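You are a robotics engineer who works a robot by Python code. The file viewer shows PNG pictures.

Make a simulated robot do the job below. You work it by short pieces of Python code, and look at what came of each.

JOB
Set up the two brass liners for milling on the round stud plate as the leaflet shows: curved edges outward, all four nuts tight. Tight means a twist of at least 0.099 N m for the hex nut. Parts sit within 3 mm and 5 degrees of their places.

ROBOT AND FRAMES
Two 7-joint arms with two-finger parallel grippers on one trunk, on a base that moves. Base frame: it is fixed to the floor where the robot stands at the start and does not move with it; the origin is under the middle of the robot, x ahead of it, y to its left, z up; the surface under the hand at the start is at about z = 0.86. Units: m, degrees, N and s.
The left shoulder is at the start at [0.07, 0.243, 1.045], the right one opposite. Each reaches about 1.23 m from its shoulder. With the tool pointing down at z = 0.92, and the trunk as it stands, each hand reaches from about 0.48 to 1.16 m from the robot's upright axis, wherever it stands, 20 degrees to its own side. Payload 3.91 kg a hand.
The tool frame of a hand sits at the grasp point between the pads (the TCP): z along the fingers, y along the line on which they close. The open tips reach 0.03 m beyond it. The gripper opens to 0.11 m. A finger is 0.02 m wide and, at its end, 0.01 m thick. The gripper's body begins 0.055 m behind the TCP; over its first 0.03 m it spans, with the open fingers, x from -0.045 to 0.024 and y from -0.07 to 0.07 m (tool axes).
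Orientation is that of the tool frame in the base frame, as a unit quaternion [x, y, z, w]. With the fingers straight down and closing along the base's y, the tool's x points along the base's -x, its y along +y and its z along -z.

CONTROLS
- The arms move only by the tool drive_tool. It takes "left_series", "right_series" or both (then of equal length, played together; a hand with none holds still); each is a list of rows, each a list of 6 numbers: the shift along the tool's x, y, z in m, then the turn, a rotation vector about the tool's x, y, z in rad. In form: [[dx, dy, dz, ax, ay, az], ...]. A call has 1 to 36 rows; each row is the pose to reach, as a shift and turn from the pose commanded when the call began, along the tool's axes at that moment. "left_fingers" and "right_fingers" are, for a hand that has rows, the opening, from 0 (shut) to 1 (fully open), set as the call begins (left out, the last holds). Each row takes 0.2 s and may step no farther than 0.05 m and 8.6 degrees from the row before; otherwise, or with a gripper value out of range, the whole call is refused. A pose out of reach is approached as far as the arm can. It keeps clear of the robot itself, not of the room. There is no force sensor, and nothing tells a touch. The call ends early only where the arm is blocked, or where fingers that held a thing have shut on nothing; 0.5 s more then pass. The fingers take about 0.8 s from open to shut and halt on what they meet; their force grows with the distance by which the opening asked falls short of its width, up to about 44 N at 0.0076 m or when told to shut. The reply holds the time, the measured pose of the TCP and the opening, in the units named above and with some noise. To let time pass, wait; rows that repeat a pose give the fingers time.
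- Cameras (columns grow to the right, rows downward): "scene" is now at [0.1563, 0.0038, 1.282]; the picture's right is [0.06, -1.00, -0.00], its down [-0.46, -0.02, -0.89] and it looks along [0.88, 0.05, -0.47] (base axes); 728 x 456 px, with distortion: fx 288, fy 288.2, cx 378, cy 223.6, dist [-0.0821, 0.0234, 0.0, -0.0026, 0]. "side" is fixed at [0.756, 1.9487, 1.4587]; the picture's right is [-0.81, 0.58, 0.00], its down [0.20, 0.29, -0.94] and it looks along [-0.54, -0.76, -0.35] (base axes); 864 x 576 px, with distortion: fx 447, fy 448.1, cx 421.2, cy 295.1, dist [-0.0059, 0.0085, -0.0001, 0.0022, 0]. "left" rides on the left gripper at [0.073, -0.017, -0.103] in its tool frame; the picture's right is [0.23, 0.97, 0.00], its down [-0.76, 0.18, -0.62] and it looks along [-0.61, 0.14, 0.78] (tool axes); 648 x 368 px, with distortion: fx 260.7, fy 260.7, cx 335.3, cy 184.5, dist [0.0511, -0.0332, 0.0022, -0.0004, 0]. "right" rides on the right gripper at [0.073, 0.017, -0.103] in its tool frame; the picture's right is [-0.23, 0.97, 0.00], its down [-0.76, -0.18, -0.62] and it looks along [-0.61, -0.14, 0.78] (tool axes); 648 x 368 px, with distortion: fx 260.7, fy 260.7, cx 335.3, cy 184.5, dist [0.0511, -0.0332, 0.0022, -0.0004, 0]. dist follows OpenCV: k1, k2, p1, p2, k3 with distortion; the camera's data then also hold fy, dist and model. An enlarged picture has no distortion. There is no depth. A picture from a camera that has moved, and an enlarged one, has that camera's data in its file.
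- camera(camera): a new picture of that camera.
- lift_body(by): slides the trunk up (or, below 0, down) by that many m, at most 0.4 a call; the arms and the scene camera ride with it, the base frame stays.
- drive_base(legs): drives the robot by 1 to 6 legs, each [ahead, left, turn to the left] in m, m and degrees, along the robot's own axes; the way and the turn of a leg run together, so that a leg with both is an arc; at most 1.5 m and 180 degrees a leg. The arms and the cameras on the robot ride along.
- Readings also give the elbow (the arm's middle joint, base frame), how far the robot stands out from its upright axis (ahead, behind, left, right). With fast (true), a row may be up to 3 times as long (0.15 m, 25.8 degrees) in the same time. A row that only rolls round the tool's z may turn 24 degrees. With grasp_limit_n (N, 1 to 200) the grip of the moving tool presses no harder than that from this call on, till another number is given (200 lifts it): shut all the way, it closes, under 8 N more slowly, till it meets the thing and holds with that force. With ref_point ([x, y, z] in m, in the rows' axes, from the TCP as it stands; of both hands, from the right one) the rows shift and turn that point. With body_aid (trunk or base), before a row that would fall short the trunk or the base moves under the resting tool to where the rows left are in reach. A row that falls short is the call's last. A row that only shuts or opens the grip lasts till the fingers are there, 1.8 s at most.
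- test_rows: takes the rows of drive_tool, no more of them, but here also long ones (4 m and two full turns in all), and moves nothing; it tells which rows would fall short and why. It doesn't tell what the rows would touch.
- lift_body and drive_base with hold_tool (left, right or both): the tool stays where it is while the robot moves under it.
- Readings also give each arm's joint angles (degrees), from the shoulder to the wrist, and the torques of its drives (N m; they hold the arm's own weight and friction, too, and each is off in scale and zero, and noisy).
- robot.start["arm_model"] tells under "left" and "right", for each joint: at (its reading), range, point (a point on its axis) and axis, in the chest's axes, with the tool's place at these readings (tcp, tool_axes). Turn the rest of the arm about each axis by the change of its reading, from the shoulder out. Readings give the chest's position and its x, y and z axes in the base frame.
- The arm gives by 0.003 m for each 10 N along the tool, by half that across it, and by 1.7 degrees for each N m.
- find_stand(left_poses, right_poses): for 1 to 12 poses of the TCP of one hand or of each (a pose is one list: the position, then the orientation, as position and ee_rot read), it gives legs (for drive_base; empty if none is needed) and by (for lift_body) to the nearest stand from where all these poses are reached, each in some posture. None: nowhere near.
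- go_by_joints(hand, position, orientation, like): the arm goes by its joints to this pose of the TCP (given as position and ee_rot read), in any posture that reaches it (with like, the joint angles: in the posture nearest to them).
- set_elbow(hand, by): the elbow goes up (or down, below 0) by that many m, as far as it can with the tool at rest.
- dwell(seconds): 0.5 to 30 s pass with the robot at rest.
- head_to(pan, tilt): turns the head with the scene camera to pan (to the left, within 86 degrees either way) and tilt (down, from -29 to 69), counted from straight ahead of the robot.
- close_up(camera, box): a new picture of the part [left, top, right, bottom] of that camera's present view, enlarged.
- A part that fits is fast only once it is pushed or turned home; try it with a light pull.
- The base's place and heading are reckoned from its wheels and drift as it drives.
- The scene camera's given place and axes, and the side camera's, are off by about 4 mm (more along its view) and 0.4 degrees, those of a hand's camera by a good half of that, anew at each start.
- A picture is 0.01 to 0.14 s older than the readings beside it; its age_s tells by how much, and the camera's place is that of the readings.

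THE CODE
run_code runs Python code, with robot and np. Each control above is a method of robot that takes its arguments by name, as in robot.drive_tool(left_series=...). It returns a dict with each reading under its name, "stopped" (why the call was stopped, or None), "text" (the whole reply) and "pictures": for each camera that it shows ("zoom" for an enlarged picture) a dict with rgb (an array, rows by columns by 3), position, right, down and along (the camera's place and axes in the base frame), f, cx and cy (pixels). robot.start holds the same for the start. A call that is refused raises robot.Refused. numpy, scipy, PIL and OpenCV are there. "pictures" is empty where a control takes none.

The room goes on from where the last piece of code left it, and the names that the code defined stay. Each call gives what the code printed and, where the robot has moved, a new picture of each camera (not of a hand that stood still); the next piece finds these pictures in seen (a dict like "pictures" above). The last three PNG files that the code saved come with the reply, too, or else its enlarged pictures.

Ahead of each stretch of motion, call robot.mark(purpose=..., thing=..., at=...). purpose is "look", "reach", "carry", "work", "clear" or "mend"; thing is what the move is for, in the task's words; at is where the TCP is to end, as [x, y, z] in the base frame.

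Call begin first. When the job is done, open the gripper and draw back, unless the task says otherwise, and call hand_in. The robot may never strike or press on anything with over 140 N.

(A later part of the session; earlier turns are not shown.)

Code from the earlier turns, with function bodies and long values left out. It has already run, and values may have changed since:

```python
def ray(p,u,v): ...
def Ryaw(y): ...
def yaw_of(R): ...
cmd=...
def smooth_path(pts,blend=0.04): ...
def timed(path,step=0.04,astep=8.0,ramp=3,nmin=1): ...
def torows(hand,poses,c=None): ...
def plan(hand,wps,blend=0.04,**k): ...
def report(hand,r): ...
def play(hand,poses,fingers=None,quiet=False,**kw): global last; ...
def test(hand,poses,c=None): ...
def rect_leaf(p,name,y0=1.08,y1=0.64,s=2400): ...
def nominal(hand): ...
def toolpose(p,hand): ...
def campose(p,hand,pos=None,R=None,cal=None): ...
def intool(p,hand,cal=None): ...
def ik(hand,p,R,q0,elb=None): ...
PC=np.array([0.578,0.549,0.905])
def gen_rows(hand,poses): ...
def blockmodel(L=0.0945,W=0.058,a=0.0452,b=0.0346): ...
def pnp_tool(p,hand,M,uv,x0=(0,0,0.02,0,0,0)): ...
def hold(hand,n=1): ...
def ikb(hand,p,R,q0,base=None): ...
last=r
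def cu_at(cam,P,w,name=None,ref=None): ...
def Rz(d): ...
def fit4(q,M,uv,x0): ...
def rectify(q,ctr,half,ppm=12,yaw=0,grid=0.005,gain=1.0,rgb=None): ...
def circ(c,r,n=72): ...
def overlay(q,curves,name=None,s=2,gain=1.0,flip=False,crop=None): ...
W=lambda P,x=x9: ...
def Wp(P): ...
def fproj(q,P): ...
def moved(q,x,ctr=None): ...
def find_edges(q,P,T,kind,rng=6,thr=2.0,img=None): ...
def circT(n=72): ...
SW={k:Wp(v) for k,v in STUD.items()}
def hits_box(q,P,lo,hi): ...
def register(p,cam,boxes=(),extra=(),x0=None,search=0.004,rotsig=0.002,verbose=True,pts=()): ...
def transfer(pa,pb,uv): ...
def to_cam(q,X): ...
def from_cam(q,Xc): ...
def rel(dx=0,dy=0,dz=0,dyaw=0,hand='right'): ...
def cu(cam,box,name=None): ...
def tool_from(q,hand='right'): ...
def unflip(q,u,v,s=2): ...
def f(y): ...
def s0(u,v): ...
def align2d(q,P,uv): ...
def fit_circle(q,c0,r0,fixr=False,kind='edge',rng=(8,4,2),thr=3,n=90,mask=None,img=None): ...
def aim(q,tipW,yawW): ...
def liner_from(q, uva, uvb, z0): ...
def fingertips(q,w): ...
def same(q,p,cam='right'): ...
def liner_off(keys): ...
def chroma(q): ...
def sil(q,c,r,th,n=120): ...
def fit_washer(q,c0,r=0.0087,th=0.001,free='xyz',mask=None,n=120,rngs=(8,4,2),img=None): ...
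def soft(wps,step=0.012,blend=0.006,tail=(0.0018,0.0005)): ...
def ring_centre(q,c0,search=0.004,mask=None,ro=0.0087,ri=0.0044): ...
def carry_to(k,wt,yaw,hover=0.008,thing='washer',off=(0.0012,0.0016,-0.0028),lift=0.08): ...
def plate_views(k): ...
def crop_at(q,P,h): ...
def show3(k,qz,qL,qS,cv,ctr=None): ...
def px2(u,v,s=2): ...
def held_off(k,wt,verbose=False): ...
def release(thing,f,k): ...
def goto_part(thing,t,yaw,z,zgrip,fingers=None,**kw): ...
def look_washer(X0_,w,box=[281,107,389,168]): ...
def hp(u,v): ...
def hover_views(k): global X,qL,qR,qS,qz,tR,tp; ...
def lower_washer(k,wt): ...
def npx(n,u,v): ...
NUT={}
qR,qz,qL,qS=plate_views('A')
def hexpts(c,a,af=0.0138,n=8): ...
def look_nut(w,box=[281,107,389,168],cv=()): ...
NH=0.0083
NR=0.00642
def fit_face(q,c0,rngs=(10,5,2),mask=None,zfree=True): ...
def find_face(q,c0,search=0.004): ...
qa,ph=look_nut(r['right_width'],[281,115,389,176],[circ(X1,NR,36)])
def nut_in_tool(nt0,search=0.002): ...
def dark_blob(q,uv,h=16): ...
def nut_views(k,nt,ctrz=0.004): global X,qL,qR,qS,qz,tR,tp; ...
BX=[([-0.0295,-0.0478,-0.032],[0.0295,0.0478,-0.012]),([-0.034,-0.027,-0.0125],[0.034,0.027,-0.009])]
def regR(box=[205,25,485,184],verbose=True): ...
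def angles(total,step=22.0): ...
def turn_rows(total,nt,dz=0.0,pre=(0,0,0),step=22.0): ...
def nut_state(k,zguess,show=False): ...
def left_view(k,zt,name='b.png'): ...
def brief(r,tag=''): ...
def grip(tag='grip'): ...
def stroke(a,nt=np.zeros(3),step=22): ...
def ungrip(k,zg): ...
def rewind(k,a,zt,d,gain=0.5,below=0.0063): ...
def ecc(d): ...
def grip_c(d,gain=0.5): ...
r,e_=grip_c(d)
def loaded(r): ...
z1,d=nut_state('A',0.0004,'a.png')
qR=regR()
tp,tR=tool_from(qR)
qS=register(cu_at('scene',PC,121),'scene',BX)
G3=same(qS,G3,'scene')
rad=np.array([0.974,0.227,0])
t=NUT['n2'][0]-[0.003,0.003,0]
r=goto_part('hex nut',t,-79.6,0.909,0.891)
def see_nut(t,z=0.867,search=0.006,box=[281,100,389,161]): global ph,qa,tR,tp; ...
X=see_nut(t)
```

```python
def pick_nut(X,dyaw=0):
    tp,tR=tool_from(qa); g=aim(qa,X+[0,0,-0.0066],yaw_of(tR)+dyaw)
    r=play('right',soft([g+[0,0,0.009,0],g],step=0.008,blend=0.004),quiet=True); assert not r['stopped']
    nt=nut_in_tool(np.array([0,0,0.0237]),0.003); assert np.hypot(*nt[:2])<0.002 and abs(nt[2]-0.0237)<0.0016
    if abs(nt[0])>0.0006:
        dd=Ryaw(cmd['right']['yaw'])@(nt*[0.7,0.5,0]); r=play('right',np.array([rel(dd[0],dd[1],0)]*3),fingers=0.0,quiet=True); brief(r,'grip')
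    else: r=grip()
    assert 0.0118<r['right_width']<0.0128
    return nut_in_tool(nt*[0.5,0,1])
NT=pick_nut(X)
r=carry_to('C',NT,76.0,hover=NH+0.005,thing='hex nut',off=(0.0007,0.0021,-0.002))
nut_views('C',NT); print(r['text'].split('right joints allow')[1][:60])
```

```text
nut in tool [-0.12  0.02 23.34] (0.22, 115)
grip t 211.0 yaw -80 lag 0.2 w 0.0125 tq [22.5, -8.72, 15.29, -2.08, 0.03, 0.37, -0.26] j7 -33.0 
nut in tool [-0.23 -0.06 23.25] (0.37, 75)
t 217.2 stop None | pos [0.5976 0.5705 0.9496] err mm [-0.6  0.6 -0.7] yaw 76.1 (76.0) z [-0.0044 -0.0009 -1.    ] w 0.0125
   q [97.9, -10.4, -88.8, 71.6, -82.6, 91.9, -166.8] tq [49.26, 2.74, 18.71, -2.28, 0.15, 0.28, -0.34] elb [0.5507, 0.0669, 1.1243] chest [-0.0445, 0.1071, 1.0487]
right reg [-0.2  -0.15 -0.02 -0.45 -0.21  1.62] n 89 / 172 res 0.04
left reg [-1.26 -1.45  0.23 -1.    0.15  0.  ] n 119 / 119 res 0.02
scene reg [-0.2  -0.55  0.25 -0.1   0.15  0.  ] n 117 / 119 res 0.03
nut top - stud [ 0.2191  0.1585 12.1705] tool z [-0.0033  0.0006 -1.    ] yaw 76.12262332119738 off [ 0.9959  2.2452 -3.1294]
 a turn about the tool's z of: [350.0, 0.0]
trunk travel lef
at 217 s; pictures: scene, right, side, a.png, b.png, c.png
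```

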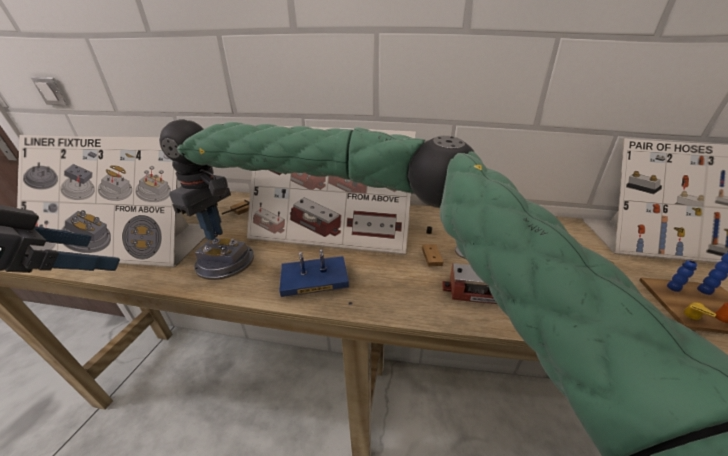

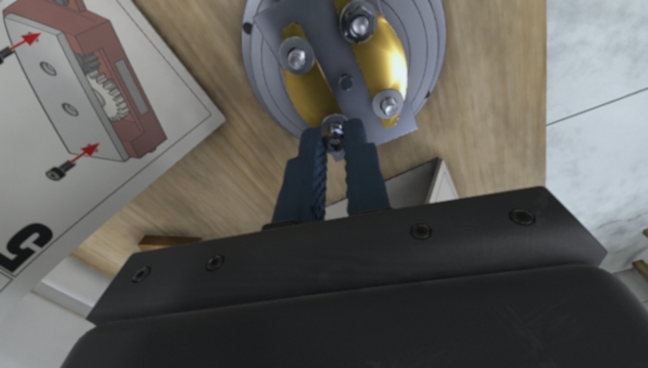

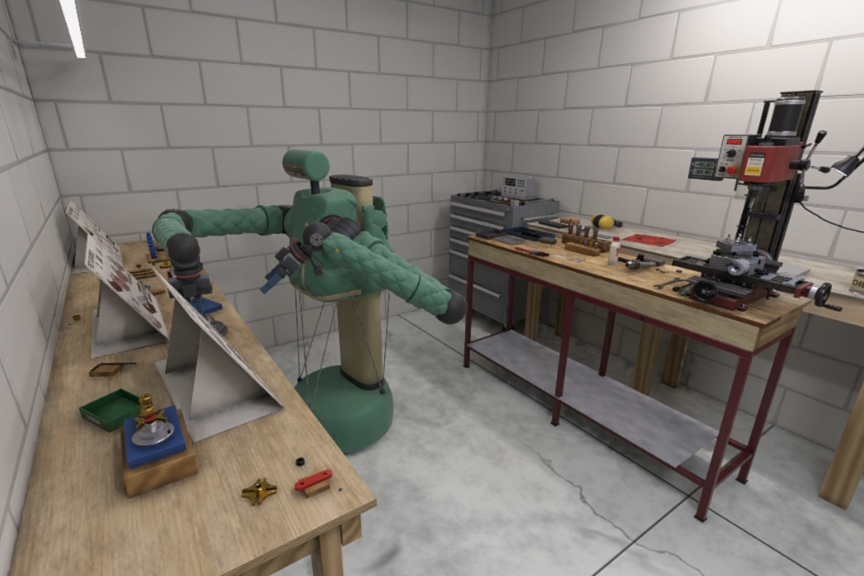

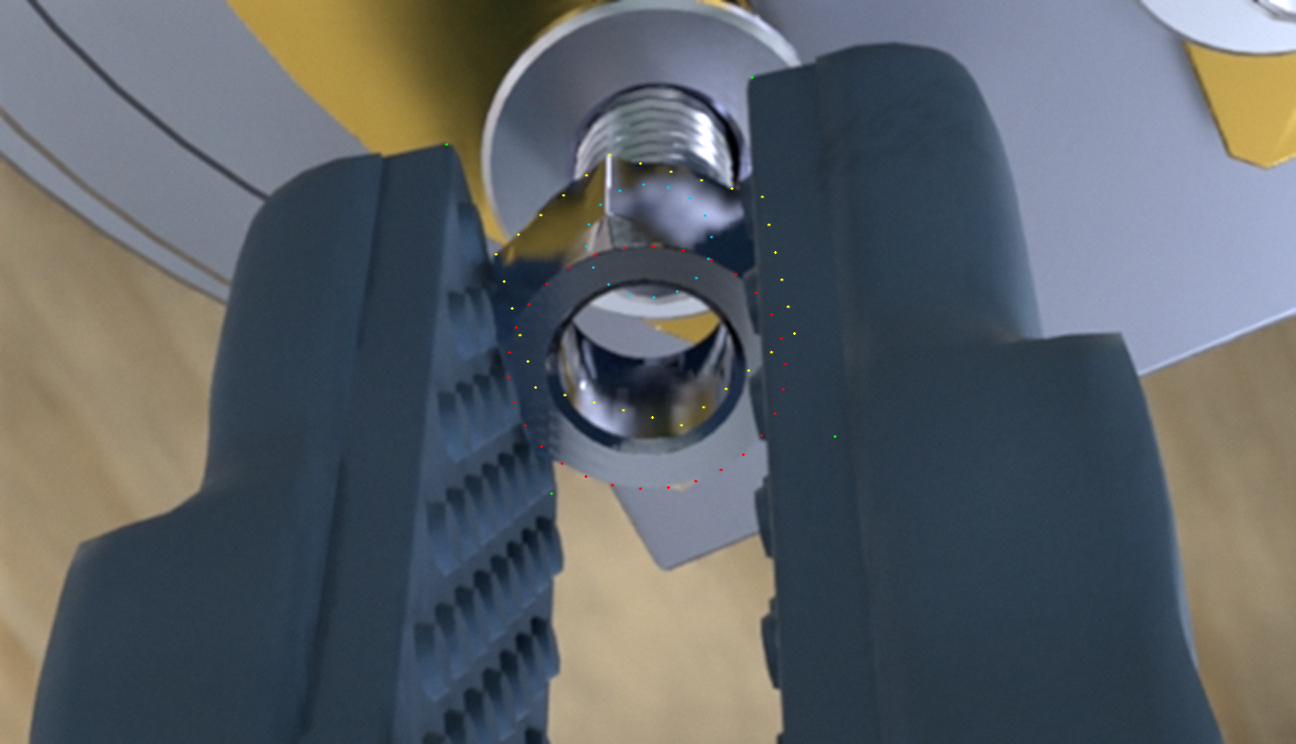

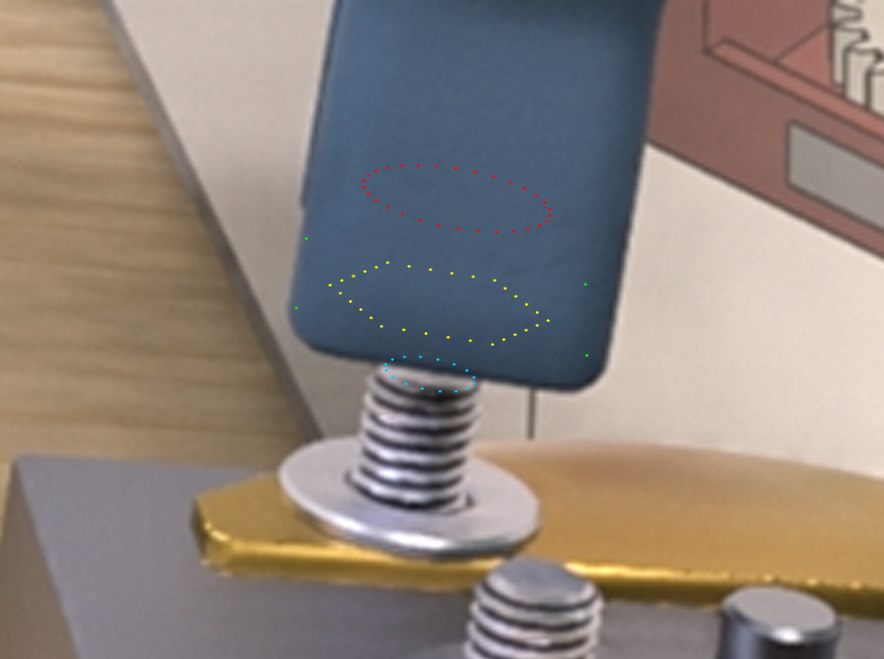

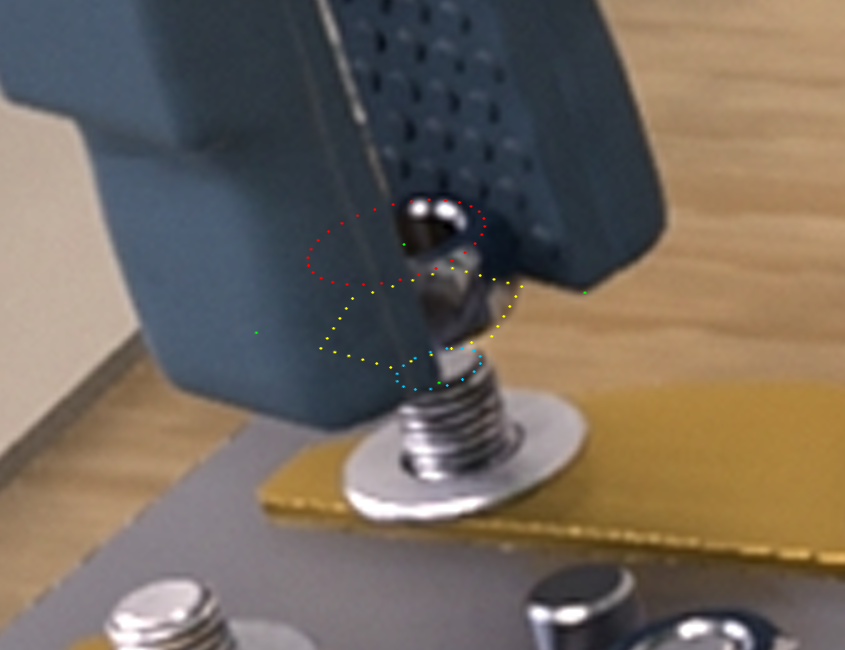

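```python
eL=same(qL,cu('left',[260,30,600,223]),'left'); eS=same(qS,cu('scene',[60,130,290,274]),'scene')
E0=np.array([0.545,0.662,0.860]); E1=np.array([0.687,0.660,1.125])
overlay(eL,[np.linspace(E0,E1,30)],'a.png'); overlay(eS,[np.linspace(E0,E1,30)],'b.png');
```

```text
at 217 s; pictures: a.png, b.png
```

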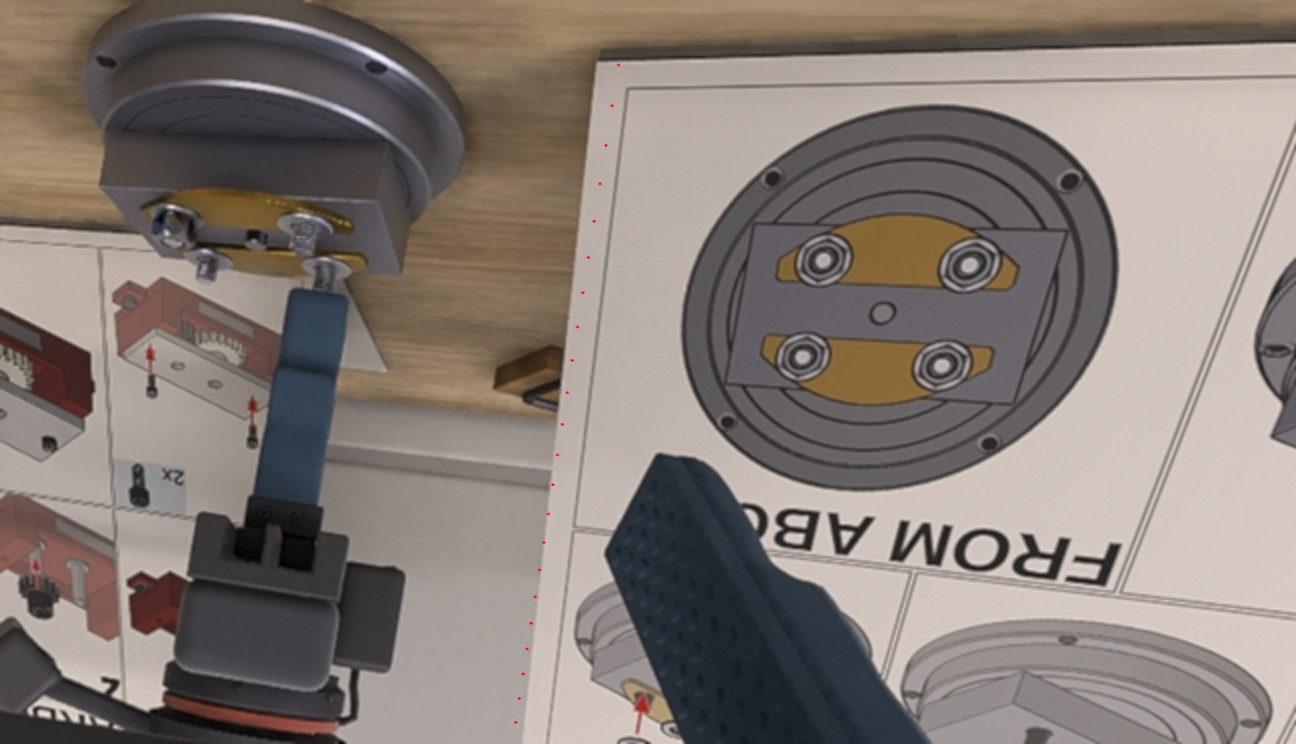

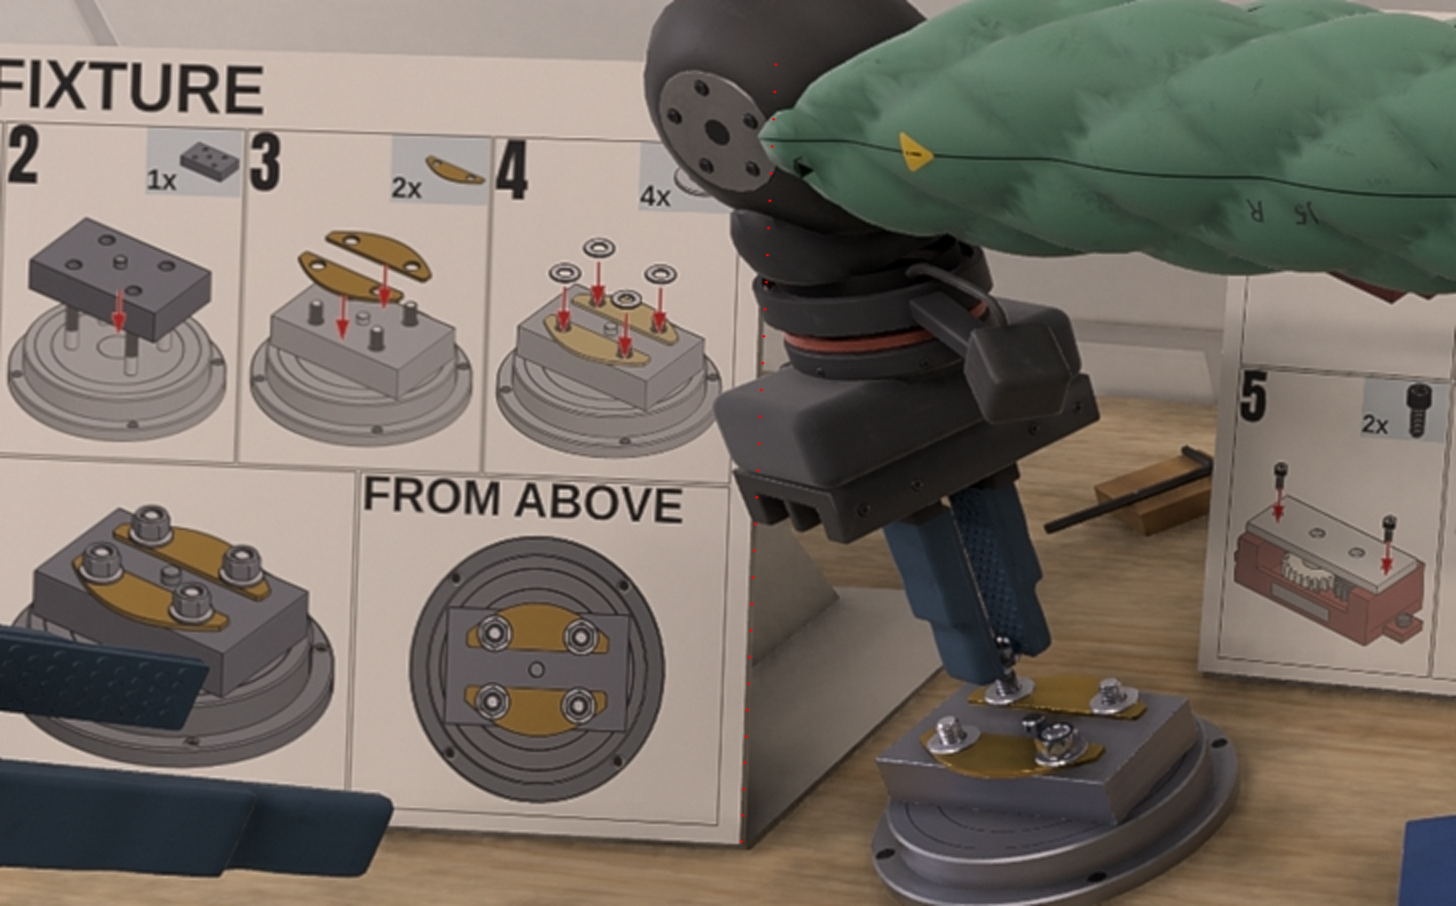

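```python
def plane(q,a,b):
    n=np.cross(ray(q,*px2(*a)),ray(q,*px2(*b))); n/=np.linalg.norm(n); return n,n@q['position']
(n1,d1),(n2,d2)=plane(eL,(598,62),(520,740)),plane(eS,(740,842),(760,345))
EP=[np.linalg.solve([n1,n2,[0,0,1]],[d1,d2,z]) for z in (0.862,1.125)]; print(EP)
panel=np.array([p+[0,y,0] for p in np.linspace(*EP,150) for y in np.linspace(0,0.03,11)])
from scipy.spatial import cKDTree
tree=cKDTree(panel)
t_,Rn=nominal('right')
cam=np.array([t_+Rn@[a,b,c] for a in np.linspace(-.0125,.0125,5) for b in np.linspace(-.0125,.0125,5) for c in np.linspace(-.026,0,5)]); print(np.hypot(cam[:,0],cam[:,1]).max())
body=np.array([[a,b,c] for a in np.linspace(-.024,.024,7) for b in (-.07,.07) for c in np.linspace(-.095,-.055,8)])
for k in 'BCD':
    print(k,[(y,int(1e3*min(tree.query(SW[k]+[0,0,0.0245]+cam@Ryaw(y).T)[0].min(),tree.query(SW[k]+[0,0,0.0245]+body@Ryaw(y).T)[0].min()))) for y in range(80,-250,-10)])
```

```text
[array([0.5389, 0.6566, 0.862 ]), array([0.6919, 0.6655, 1.125 ])]
0.1016841542624758
B [(80, 77), (70, 90), (60, 90), (50, 79), (40, 67), (30, 56), (20, 45), (10, 35), (0, 28), (-10, 25), (-20, 29), (-30, 29), (-40, 27), (-50, 26), (-60, 32), (-70, 42), (-80, 48), (-90, 36), (-100, 27), (-110, 20), (-120, 21), (-130, 21), (-140, 33), (-150, 49), (-160, 45), (-170, 35), (-180, 28), (-190, 25), (-200, 29), (-210, 29), (-220, 27), (-230, 26), (-240, 32)]
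C [(80, 84), (70, 75), (60, 63), (50, 52), (40, 40), (30, 29), (20, 20), (10, 15), (0, 18), (-10, 19), (-20, 18), (-30, 16), (-40, 20), (-50, 26), (-60, 35), (-70, 31), (-80, 19), (-90, 9), (-100, 3), (-110, 3), (-120, 12), (-130, 27), (-140, 40), (-150, 29), (-160, 20), (-170, 15), (-180, 18), (-190, 19), (-200, 18), (-210, 16), (-220, 20), (-230, 26), (-240, 35)]
D [(80, 118), (70, 106), (60, 94), (50, 83), (40, 73), (30, 65), (20, 60), (10, 60), (0, 63), (-10, 63), (-20, 60), (-30, 60), (-40, 64), (-50, 71), (-60, 66), (-70, 54), (-80, 45), (-90, 41), (-100, 42), (-110, 44), (-120, 53), (-130, 67), (-140, 73), (-150, 65), (-160, 60), (-170, 60), (-180, 63), (-190, 63), (-200, 60), (-210, 60), (-220, 64), (-230, 71), (-240, 79)]
at 217 s; pictures: none, as the robot has not moved
```

```python
def seat_nut(k,nt):
    d,q=held_off(k,nt)
    zs=[d[2]-0.0012,NH+0.0015,NH+0.0003,NH-0.001,NH-0.0022,NH-0.0031,NH-0.0035]
    r=play('right',np.array([rel(-d[0]-0.0001,-d[1]+0.0004,z-d[2]) for z in zs]),quiet=True); brief(r,'seat')
    n2=nut_in_tool(nt,0.0015); d,q=held_off(k,nt); return d,n2
d,n2=seat_nut('C',NT)
assert np.hypot(*d[:2])<0.0008 and d[2]<0.0073 and np.linalg.norm(n2-NT)<0.0008
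z0,_=nut_state('C',0.0065)
robot.mark(purpose='work',thing='hex nut',at=list(map(float,cmd['right']['p']-[0,0,0.005])))
stroke(146,NT,step=20)
z1,d=nut_state('C',0.006,'a.png'); left_view('C',z1);
```

```text
held - stud mm [ 0.21  0.16 12.17] tool z [-0.0032  0.0005 -1.    ] yaw 76.1 off [ 0.98  2.25 -3.13]
seat t 218.7 yaw 76 lag 0.1 w 0.0125 tq [49.37, 2.42, 18.42, -1.38, 0.34, 0.46, -0.28] j7 -166.7 
nut in tool [-0.47 -0.18 23.8 ] (0.51, 79)
held - stud mm [-0.16  0.69  6.35] tool z [-0.0025  0.0006 -1.    ] yaw 76.1 off [ 0.9   2.54 -1.58]
  nut top 7.20 lateral [-0.36  0.19] fit (0.61, 75) | tool axis-stud [-0.28  0.47] tips z -0.40 yaw 76.1
turn 146 t 220.9 yaw -70 lag 0.0 w 0.0125 tq [49.32, 3.97, 18.23, -4.52, 0.19, 0.17, -0.34] j7 -21.6 
  nut top 6.18 lateral [0.04 0.  ] fit (0.47, 79) | tool axis-stud [ 0.08 -0.35] tips z -1.46 yaw -68.9
at 221 s; pictures: scene, right, side, a.png, b.png
```

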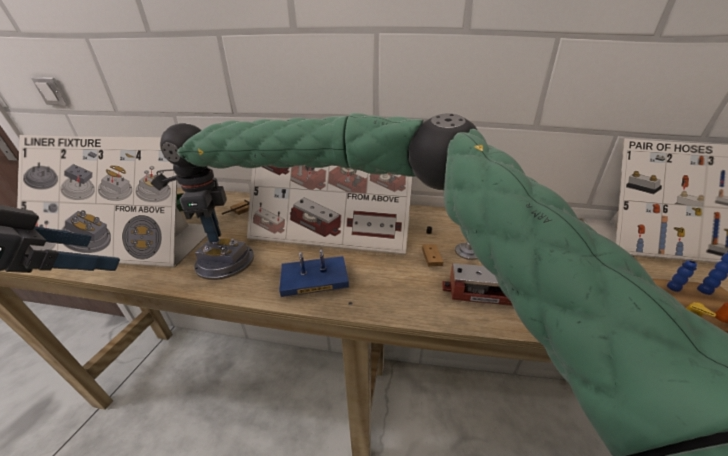

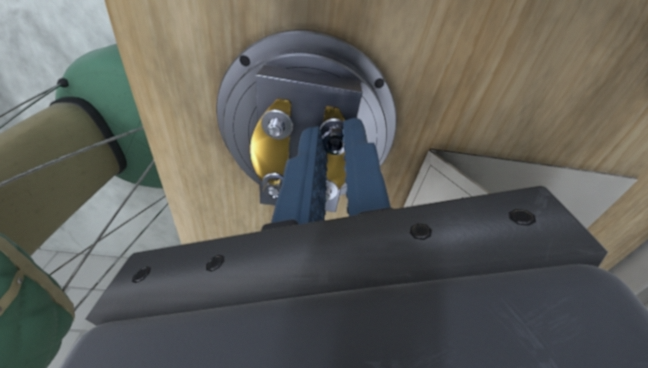

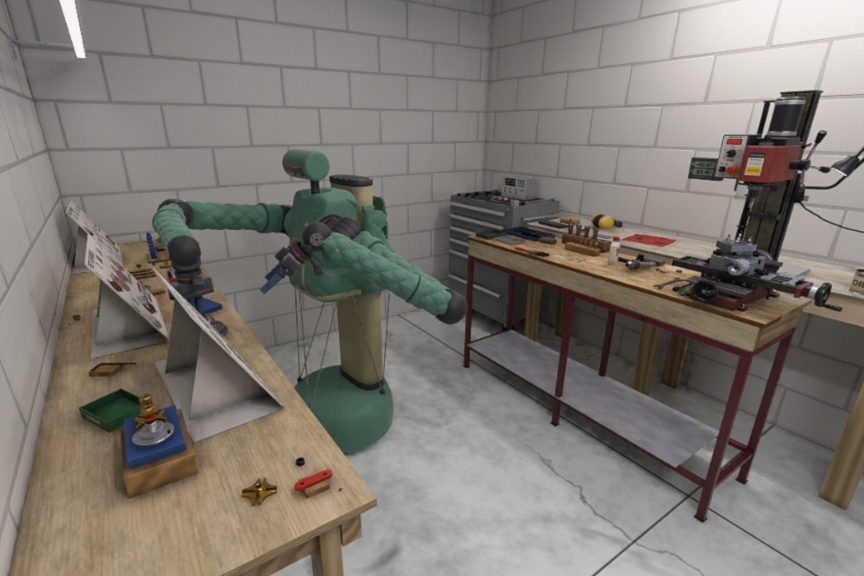

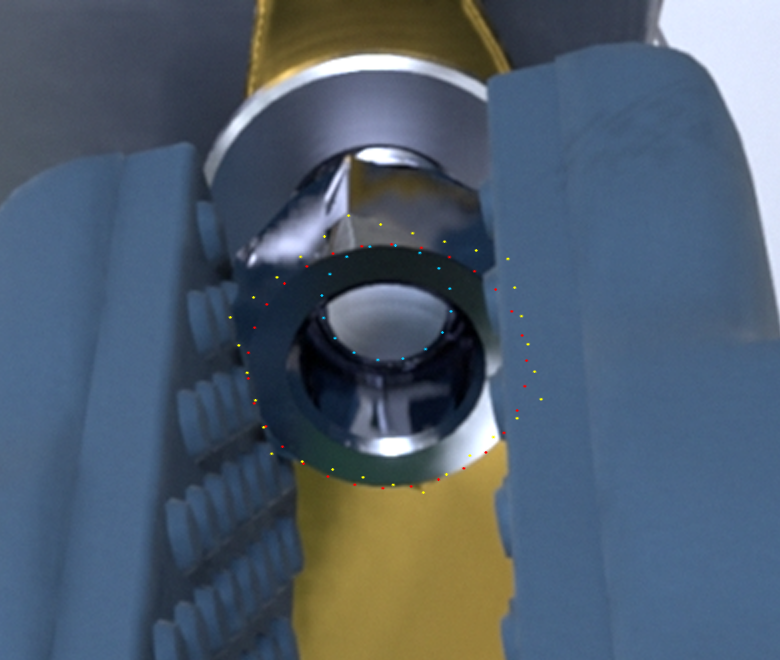

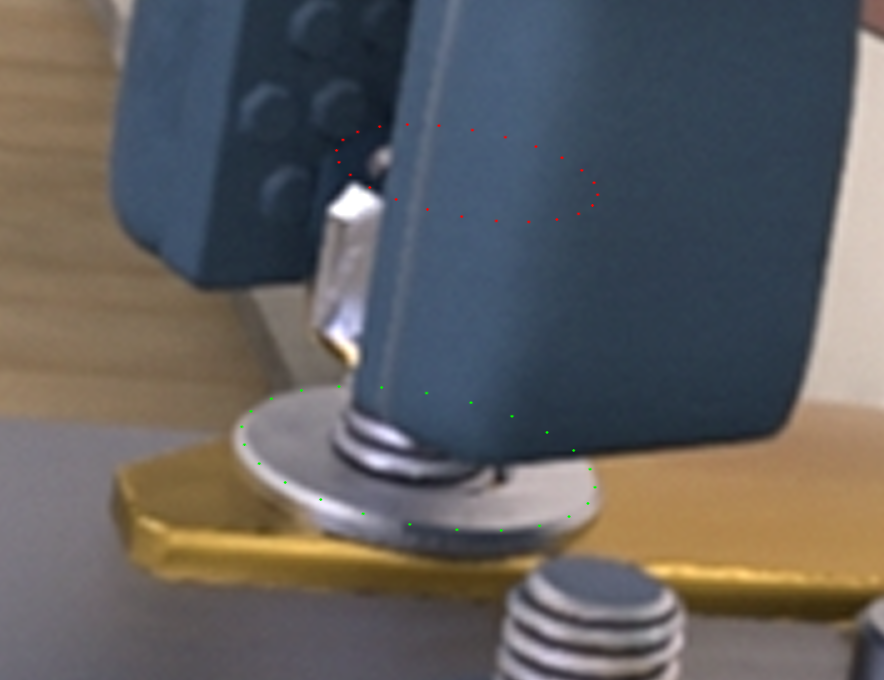

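```python
robot.mark(purpose='work',thing='hex nut',at=[0.598,0.5706,0.9365])
z1,d=ungrip('C',0.0062)
```

```text
nut top 6.21 lateral [0.01 0.  ] fit (0.45, 110) | tool axis-stud [ 0.1  -0.24] tips z -1.20 yaw -69.9
at 221 s; pictures: scene, right, side, a.png
```

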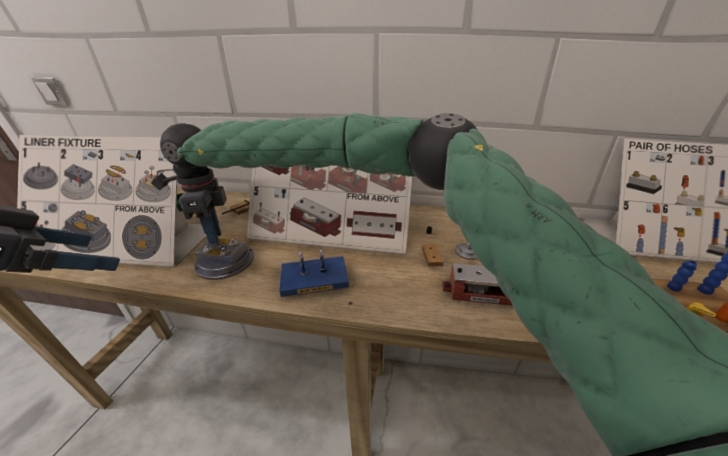

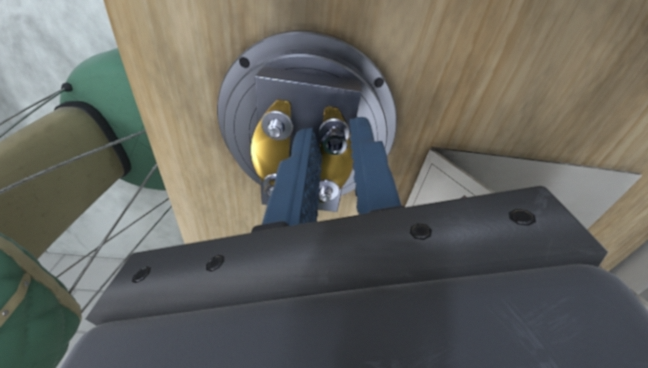

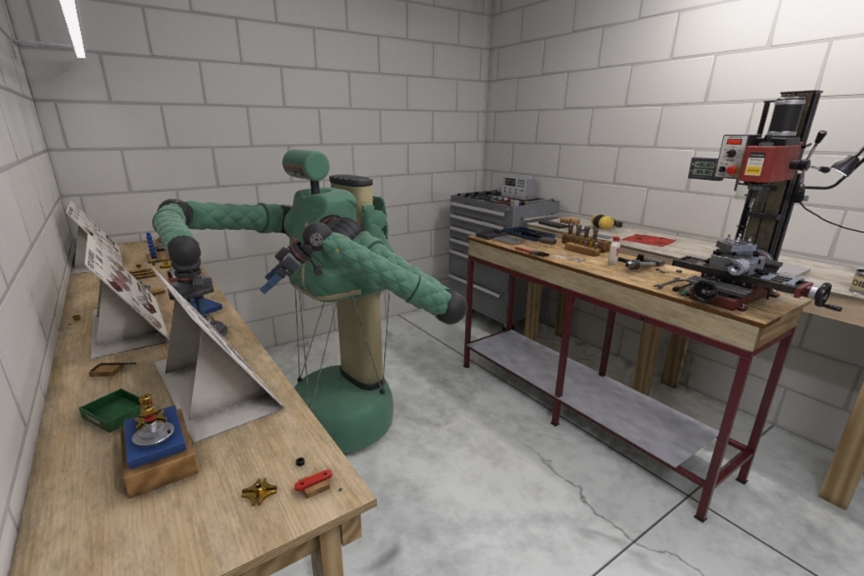

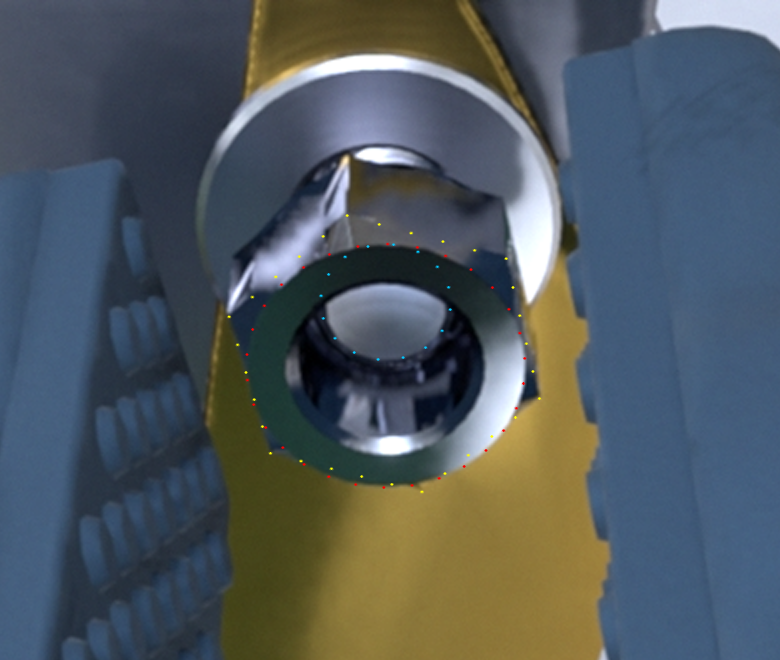

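```python
z2,d=rewind('C',120,z1,d,gain=1)
r,e_=grip_c(d); w0=r['right_width']
r=stroke(120,e_,step=23.5)
totC=146+120
z1,d=ungrip('C',z2-0.0004)
```

```text
nut top 6.54 lateral [-0.35  0.49] fit (0.46, 104) | tool axis-stud [-0.11  1.39] tips z -0.63 yaw 49.8
grip t 224.3 yaw 50 lag 0.1 w 0.0124 tq [49.37, 3.31, 18.66, -3.38, -0.05, 0.41, -0.33] j7 -140.8 
turn 120 t 226.1 yaw -70 lag -0.1 w 0.0124 tq [48.83, 7.27, 16.95, -2.92, 0.38, 1.68, -0.44] j7 -21.4 
  nut top 5.75 lateral [-0.07 -0.01] fit (0.55, 108) | tool axis-stud [-0.63 -1.91] tips z -0.70 yaw -70.0
at 227 s; pictures: scene, side, c.png, a.png
```

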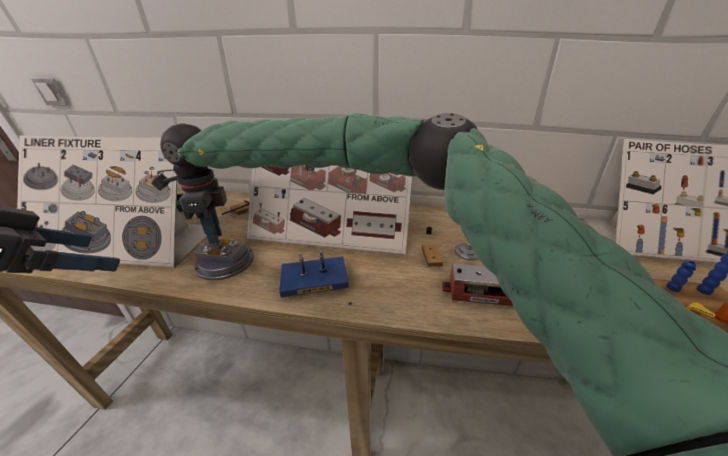

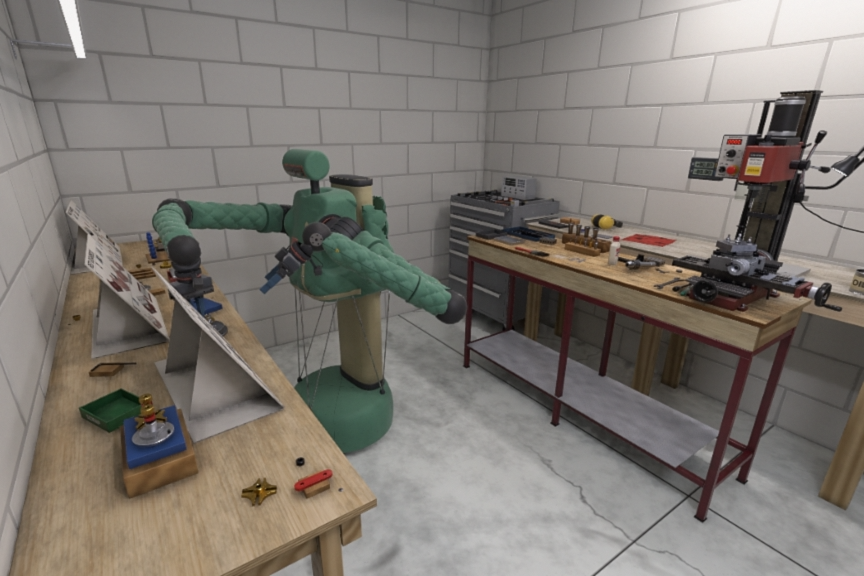

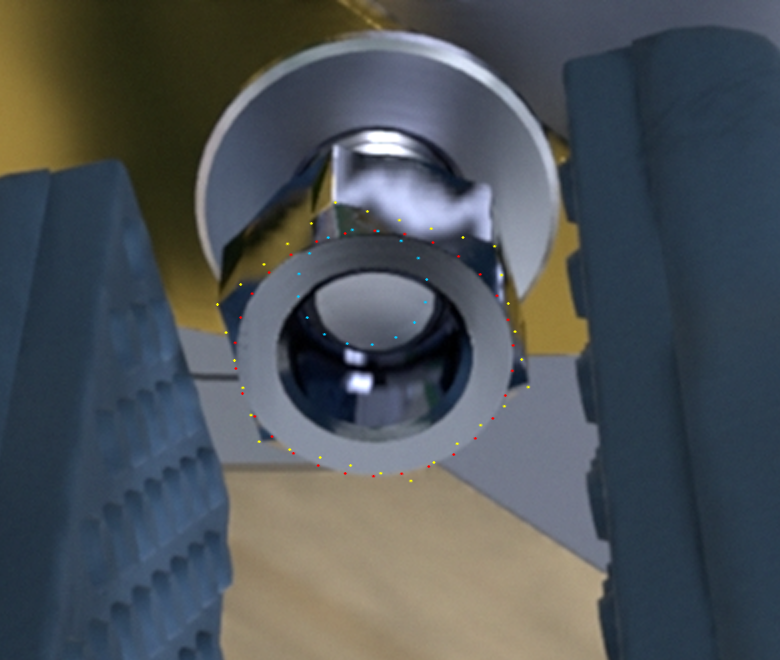

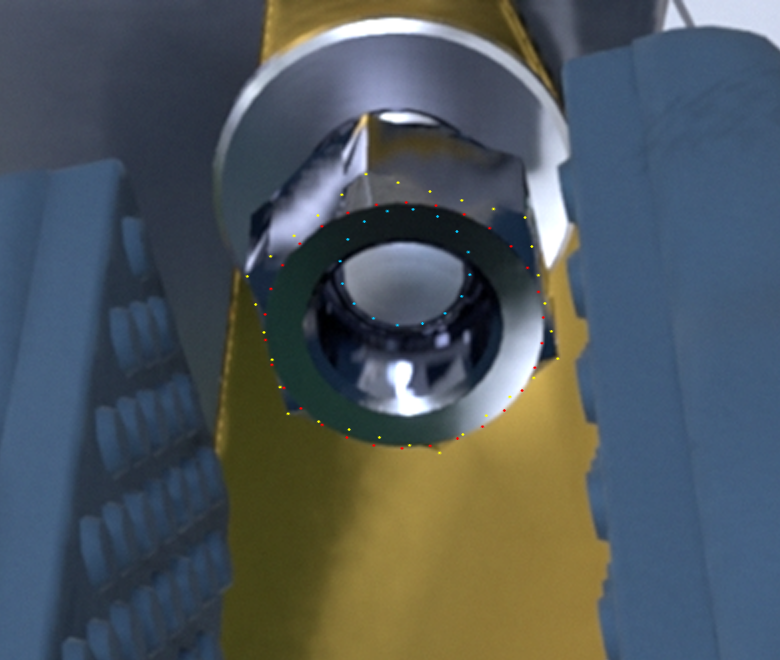

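```python
PS=np.array([0.5977,0.5699]); PE=np.array([0.5979,0.5709])
def sweep(xy,dz,yaw,step=23.9):
    c=cmd['right']; tot=yaw-c['yaw']; p1=np.r_[xy,c['p'][2]+dz]
    return np.array([np.r_[c['p']+(p1-c['p'])*a/tot,c['yaw']+a] for a in angles(tot,step)])
print(np.round(angles(120,23.9),1))
def cycle(k,y0,y1,zt,d,release=True):
    global PS,PE,w0
    want=max(zt-0.0063,-0.0055); dz=(want-(d[2]-0.004))*0.5
    r=play('right',sweep(PS,dz,y0),quiet=True); assert not r['stopped']
    z2,d2=nut_state(k,zt,'c.png'); assert np.hypot(*d2[:2])<0.0025
    r=grip(); w0=r['right_width']
    r=play('right',sweep(PE,-0.00125*(y0-y1)/360,y1),quiet=True); brief(r,'turn')
    if not release or loaded(r): return r,None,None
    z1,d=ungrip(k,zt-0.00125*(y0-y1)/360)
    return r,z1,d
for i in range(3):
    r,z1,d=cycle('C',50,-70,z1,d); totC+=120
    assert z1 is not None
print(totC,cmd['right'])
```

```text
[  8.9  26.7  48.9  71.1  93.3 111.1 120. ]
  nut top 5.89 lateral [-0.29  0.39] fit (0.43, 117) | tool axis-stud [ 0.13 -0.04] tips z -0.84 yaw 49.6
grip t 229.5 yaw 50 lag 0.2 w 0.0121 tq [49.05, 2.45, 18.72, -2.54, 0.0, 0.16, -0.33] j7 -140.9 
turn t 231.3 yaw -70 lag 0.1 w 0.0121 tq [49.55, 4.12, 18.0, -4.06, 0.01, 0.13, -0.41] j7 -21.6 
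  nut top 5.39 lateral [-0.04 -0.  ] fit (0.44, 109) | tool axis-stud [-0.08  0.21] tips z -1.43 yaw -69.8
  nut top 5.20 lateral [-0.06  0.08] fit (0.42, 117) | tool axis-stud [-0.16 -0.47] tips z -0.62 yaw 50.0
grip t 234.9 yaw 50 lag 0.3 w 0.0122 tq [47.77, 2.44, 17.57, -2.58, -0.02, 0.15, -0.32] j7 -140.9 
turn t 236.7 yaw -70 lag -0.0 w 0.0122 tq [48.4, 4.95, 18.07, -3.95, 0.17, 0.1, -0.37] j7 -21.5 
  nut top 4.89 lateral [-0.1  -0.01] fit (0.38, 110) | tool axis-stud [-0.2   0.32] tips z -0.89 yaw -69.9
  nut top 5.29 lateral [-0.32  0.43] fit (0.51, 120) | tool axis-stud [0.67 0.24] tips z -1.28 yaw 49.5
grip t 239.7 yaw 50 lag -0.1 w 0.0124 tq [49.21, 2.53, 19.09, -2.22, 0.07, -0.01, -0.3] j7 -140.6 
turn t 241.5 yaw -70 lag 0.2 w 0.0123 tq [49.06, 4.3, 17.61, -4.3, 0.15, 0.39, -0.4] j7 -21.7 
  nut top 4.59 lateral [0.03 0.  ] fit (0.37, 115) | tool axis-stud [0.12 0.58] tips z -1.48 yaw -69.9
626 {'p': array([0.5979, 0.5709, 0.9419]), 'yaw': -70.0, 'T': array([[1., 0., 0.],
       [0., 1., 0.],
       [0., 0., 1.]])}
at 243 s; pictures: scene, side, c.png, a.png
```

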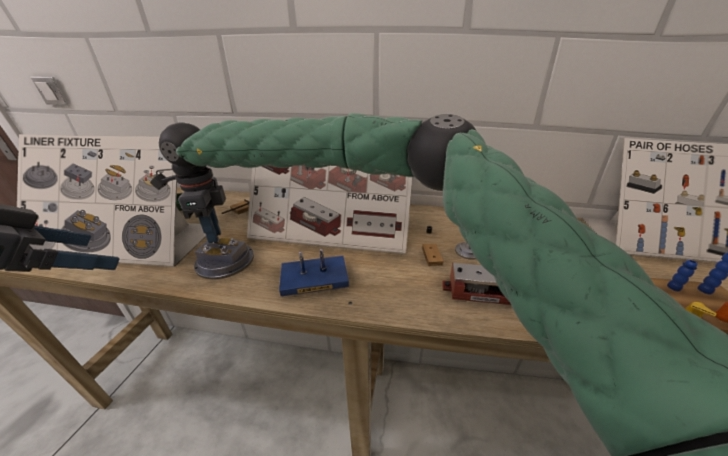

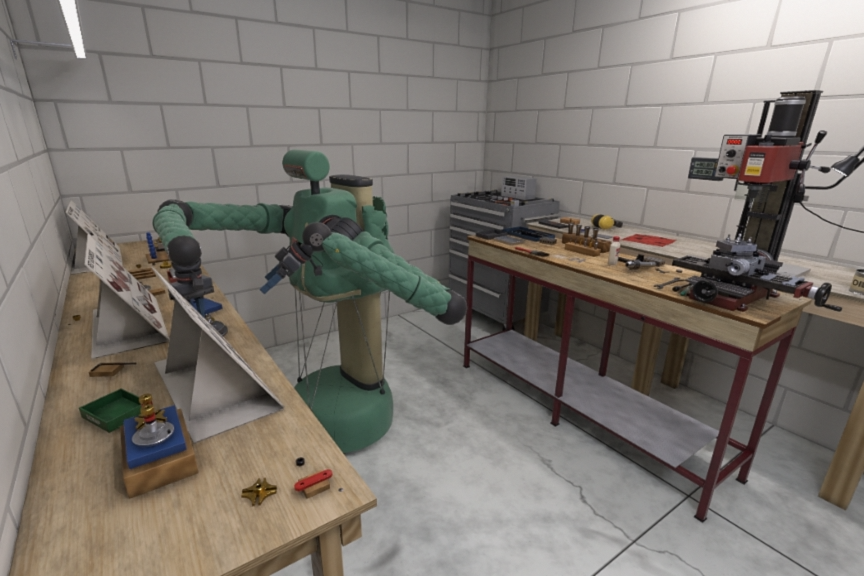

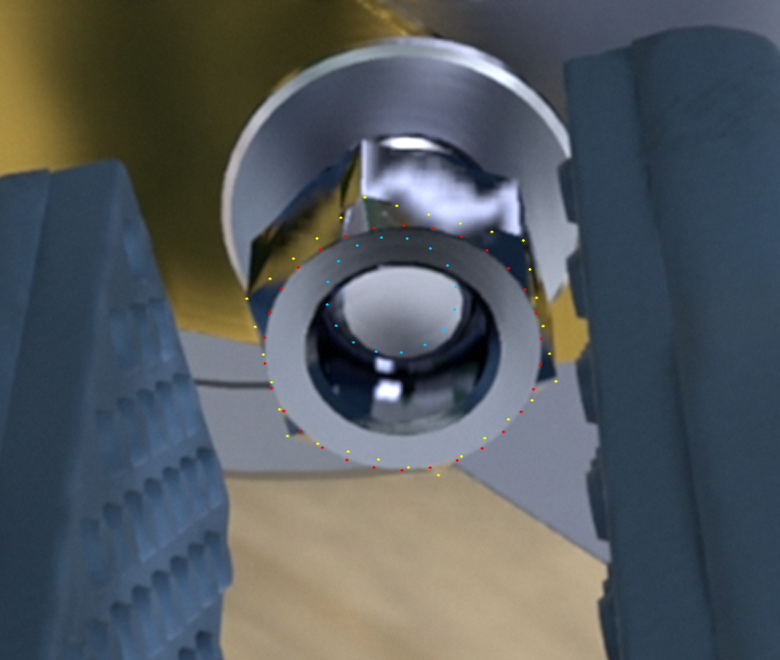

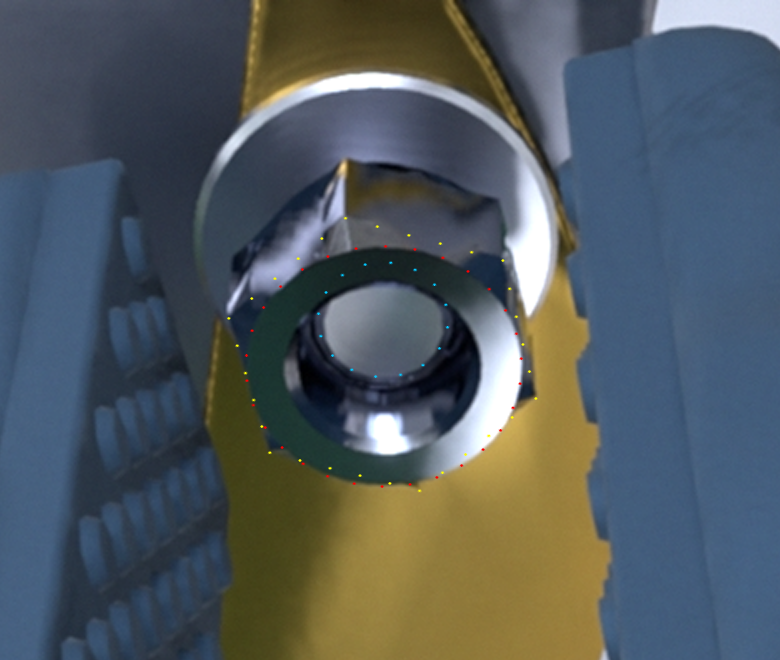

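```python
PE=PE+[0,-0.0002]
for i in range(8):
    r,z1,d=cycle('C',50,-70,z1,d); totC+=120
    if z1 is None: print('loaded'); break
print(totC,cmd['right'])
if z1 is not None: left_view('C',z1)
```

```text
nut top 4.72 lateral [-0.25  0.34] fit (0.51, 117) | tool axis-stud [0.45 0.21] tips z -2.38 yaw 49.8
grip t 245.5 yaw 50 lag 0.2 w 0.0121 tq [47.43, 4.54, 17.12, -2.25, 0.14, 0.9, -0.37] j7 -141.0 
turn t 247.4 yaw -70 lag -0.2 w 0.0121 tq [46.66, 3.36, 16.73, -3.96, 0.12, 0.31, -0.31] j7 -21.2 
  nut top 4.09 lateral [0.02 0.  ] fit (0.46, 106) | tool axis-stud [ 0.03 -0.06] tips z -2.22 yaw -69.8
  nut top 4.33 lateral [-0.33  0.45] fit (0.53, 115) | tool axis-stud [0.08 0.35] tips z -2.29 yaw 49.8
grip t 250.8 yaw 50 lag -0.2 w 0.0124 tq [47.87, 2.22, 17.21, -2.56, 0.1, 0.18, -0.32] j7 -140.5 
turn t 252.6 yaw -70 lag -0.2 w 0.0124 tq [47.34, 5.38, 15.65, -3.56, 0.09, 1.06, -0.43] j7 -21.3 
  nut top 3.63 lateral [-0.04 -0.  ] fit (0.43, 109) | tool axis-stud [0.12 0.1 ] tips z -3.17 yaw -69.9
  nut top 3.81 lateral [-0.31  0.41] fit (0.49, 113) | tool axis-stud [0.01 0.04] tips z -2.37 yaw 49.6
grip t 255.8 yaw 50 lag -0.2 w 0.0122 tq [49.2, 4.36, 18.4, -2.07, 0.19, 0.93, -0.31] j7 -140.5 
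turn t 257.6 yaw -70 lag -0.0 w 0.0122 tq [49.24, 4.1, 17.9, -3.96, 0.1, 0.12, -0.45] j7 -21.4 
  nut top 3.22 lateral [-0.05 -0.01] fit (0.41, 110) | tool axis-stud [-0.04  0.24] tips z -3.01 yaw -70.0
  nut top 3.12 lateral [-0.16  0.22] fit (0.38, 111) | tool axis-stud [-0.73  0.02] tips z -2.74 yaw 50.2
grip t 260.9 yaw 50 lag 0.3 w 0.0123 tq [47.55, 2.17, 17.52, -2.41, 0.04, 0.17, -0.27] j7 -140.8 
turn t 262.7 yaw -70 lag 0.2 w 0.0123 tq [47.1, 3.94, 16.67, -3.9, 0.2, 0.58, -0.33] j7 -21.6 
  nut top 2.79 lateral [-0.04 -0.  ] fit (0.42, 111) | tool axis-stud [ 0.05 -0.15] tips z -3.44 yaw -69.9
  nut top 3.07 lateral [-0.31  0.42] fit (0.45, 114) | tool axis-stud [-0.14  0.02] tips z -3.34 yaw 49.8
grip t 266.3 yaw 50 lag -0.0 w 0.0121 tq [47.38, 1.98, 17.64, -2.35, 0.15, 0.33, -0.32] j7 -140.7 
turn t 268.1 yaw -70 lag -0.2 w 0.0121 tq [47.38, 6.72, 15.57, -3.59, 0.21, 1.19, -0.41] j7 -21.3 
  nut top 2.45 lateral [-0.02 -0.  ] fit (0.41, 111) | tool axis-stud [-0.62 -0.88] tips z -4.12 yaw -70.1
  nut top 2.63 lateral [-0.28  0.38] fit (0.54, 115) | tool axis-stud [-0.52 -0.19] tips z -3.60 yaw 50.1
grip t 272.0 yaw 50 lag -0.0 w 0.0122 tq [50.1, 1.91, 18.32, -2.8, -0.03, 0.33, -0.49] j7 -140.6 
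turn t 273.8 yaw -70 lag -0.2 w 0.0122 tq [49.31, 6.53, 17.34, -3.32, 0.0, 0.88, -0.35] j7 -21.1 
  nut top 2.03 lateral [-0.01 -0.  ] fit (0.42, 110) | tool axis-stud [-0.62 -0.56] tips z -4.73 yaw -70.0
  nut top 1.82 lateral [-0.07  0.1 ] fit (0.42, 117) | tool axis-stud [-0.68 -1.24] tips z -4.61 yaw 50.2
grip t 277.8 yaw 50 lag 0.2 w 0.0124 tq [49.26, 3.49, 18.76, -2.67, -0.08, 0.03, -0.31] j7 -140.9 
turn t 279.6 yaw -70 lag -0.2 w 0.0124 tq [49.46, 6.42, 17.33, -4.06, -0.03, 1.32, -0.39] j7 -21.1 
  nut top 1.55 lateral [-0. -0.] fit (0.46, 110) | tool axis-stud [-0.3  -0.75] tips z -3.99 yaw -69.8
  nut top 1.51 lateral [-0.1   0.14] fit (0.37, 113) | tool axis-stud [-0.62 -0.33] tips z -5.32 yaw 50.0
grip t 283.5 yaw 50 lag 0.1 w 0.0124 tq [49.01, 2.13, 18.84, -1.01, 0.6, 0.61, -0.23] j7 -140.6 
turn t 285.3 yaw -70 lag -0.2 w 0.0124 tq [49.09, 4.58, 17.59, -2.53, 0.48, 1.21, -0.37] j7 -20.9 
  nut top 1.14 lateral [-0.01 -0.  ] fit (0.42, 114) | tool axis-stud [-0.98 -0.87] tips z -4.60 yaw -69.8
1586 {'p': array([0.5979, 0.5707, 0.9386]), 'yaw': -70.0, 'T': array([[1., 0., 0.],
       [0., 1., 0.],
       [0., 0., 1.]])}
at 286 s; pictures: scene, right, side, c.png, a.png, b.png
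```

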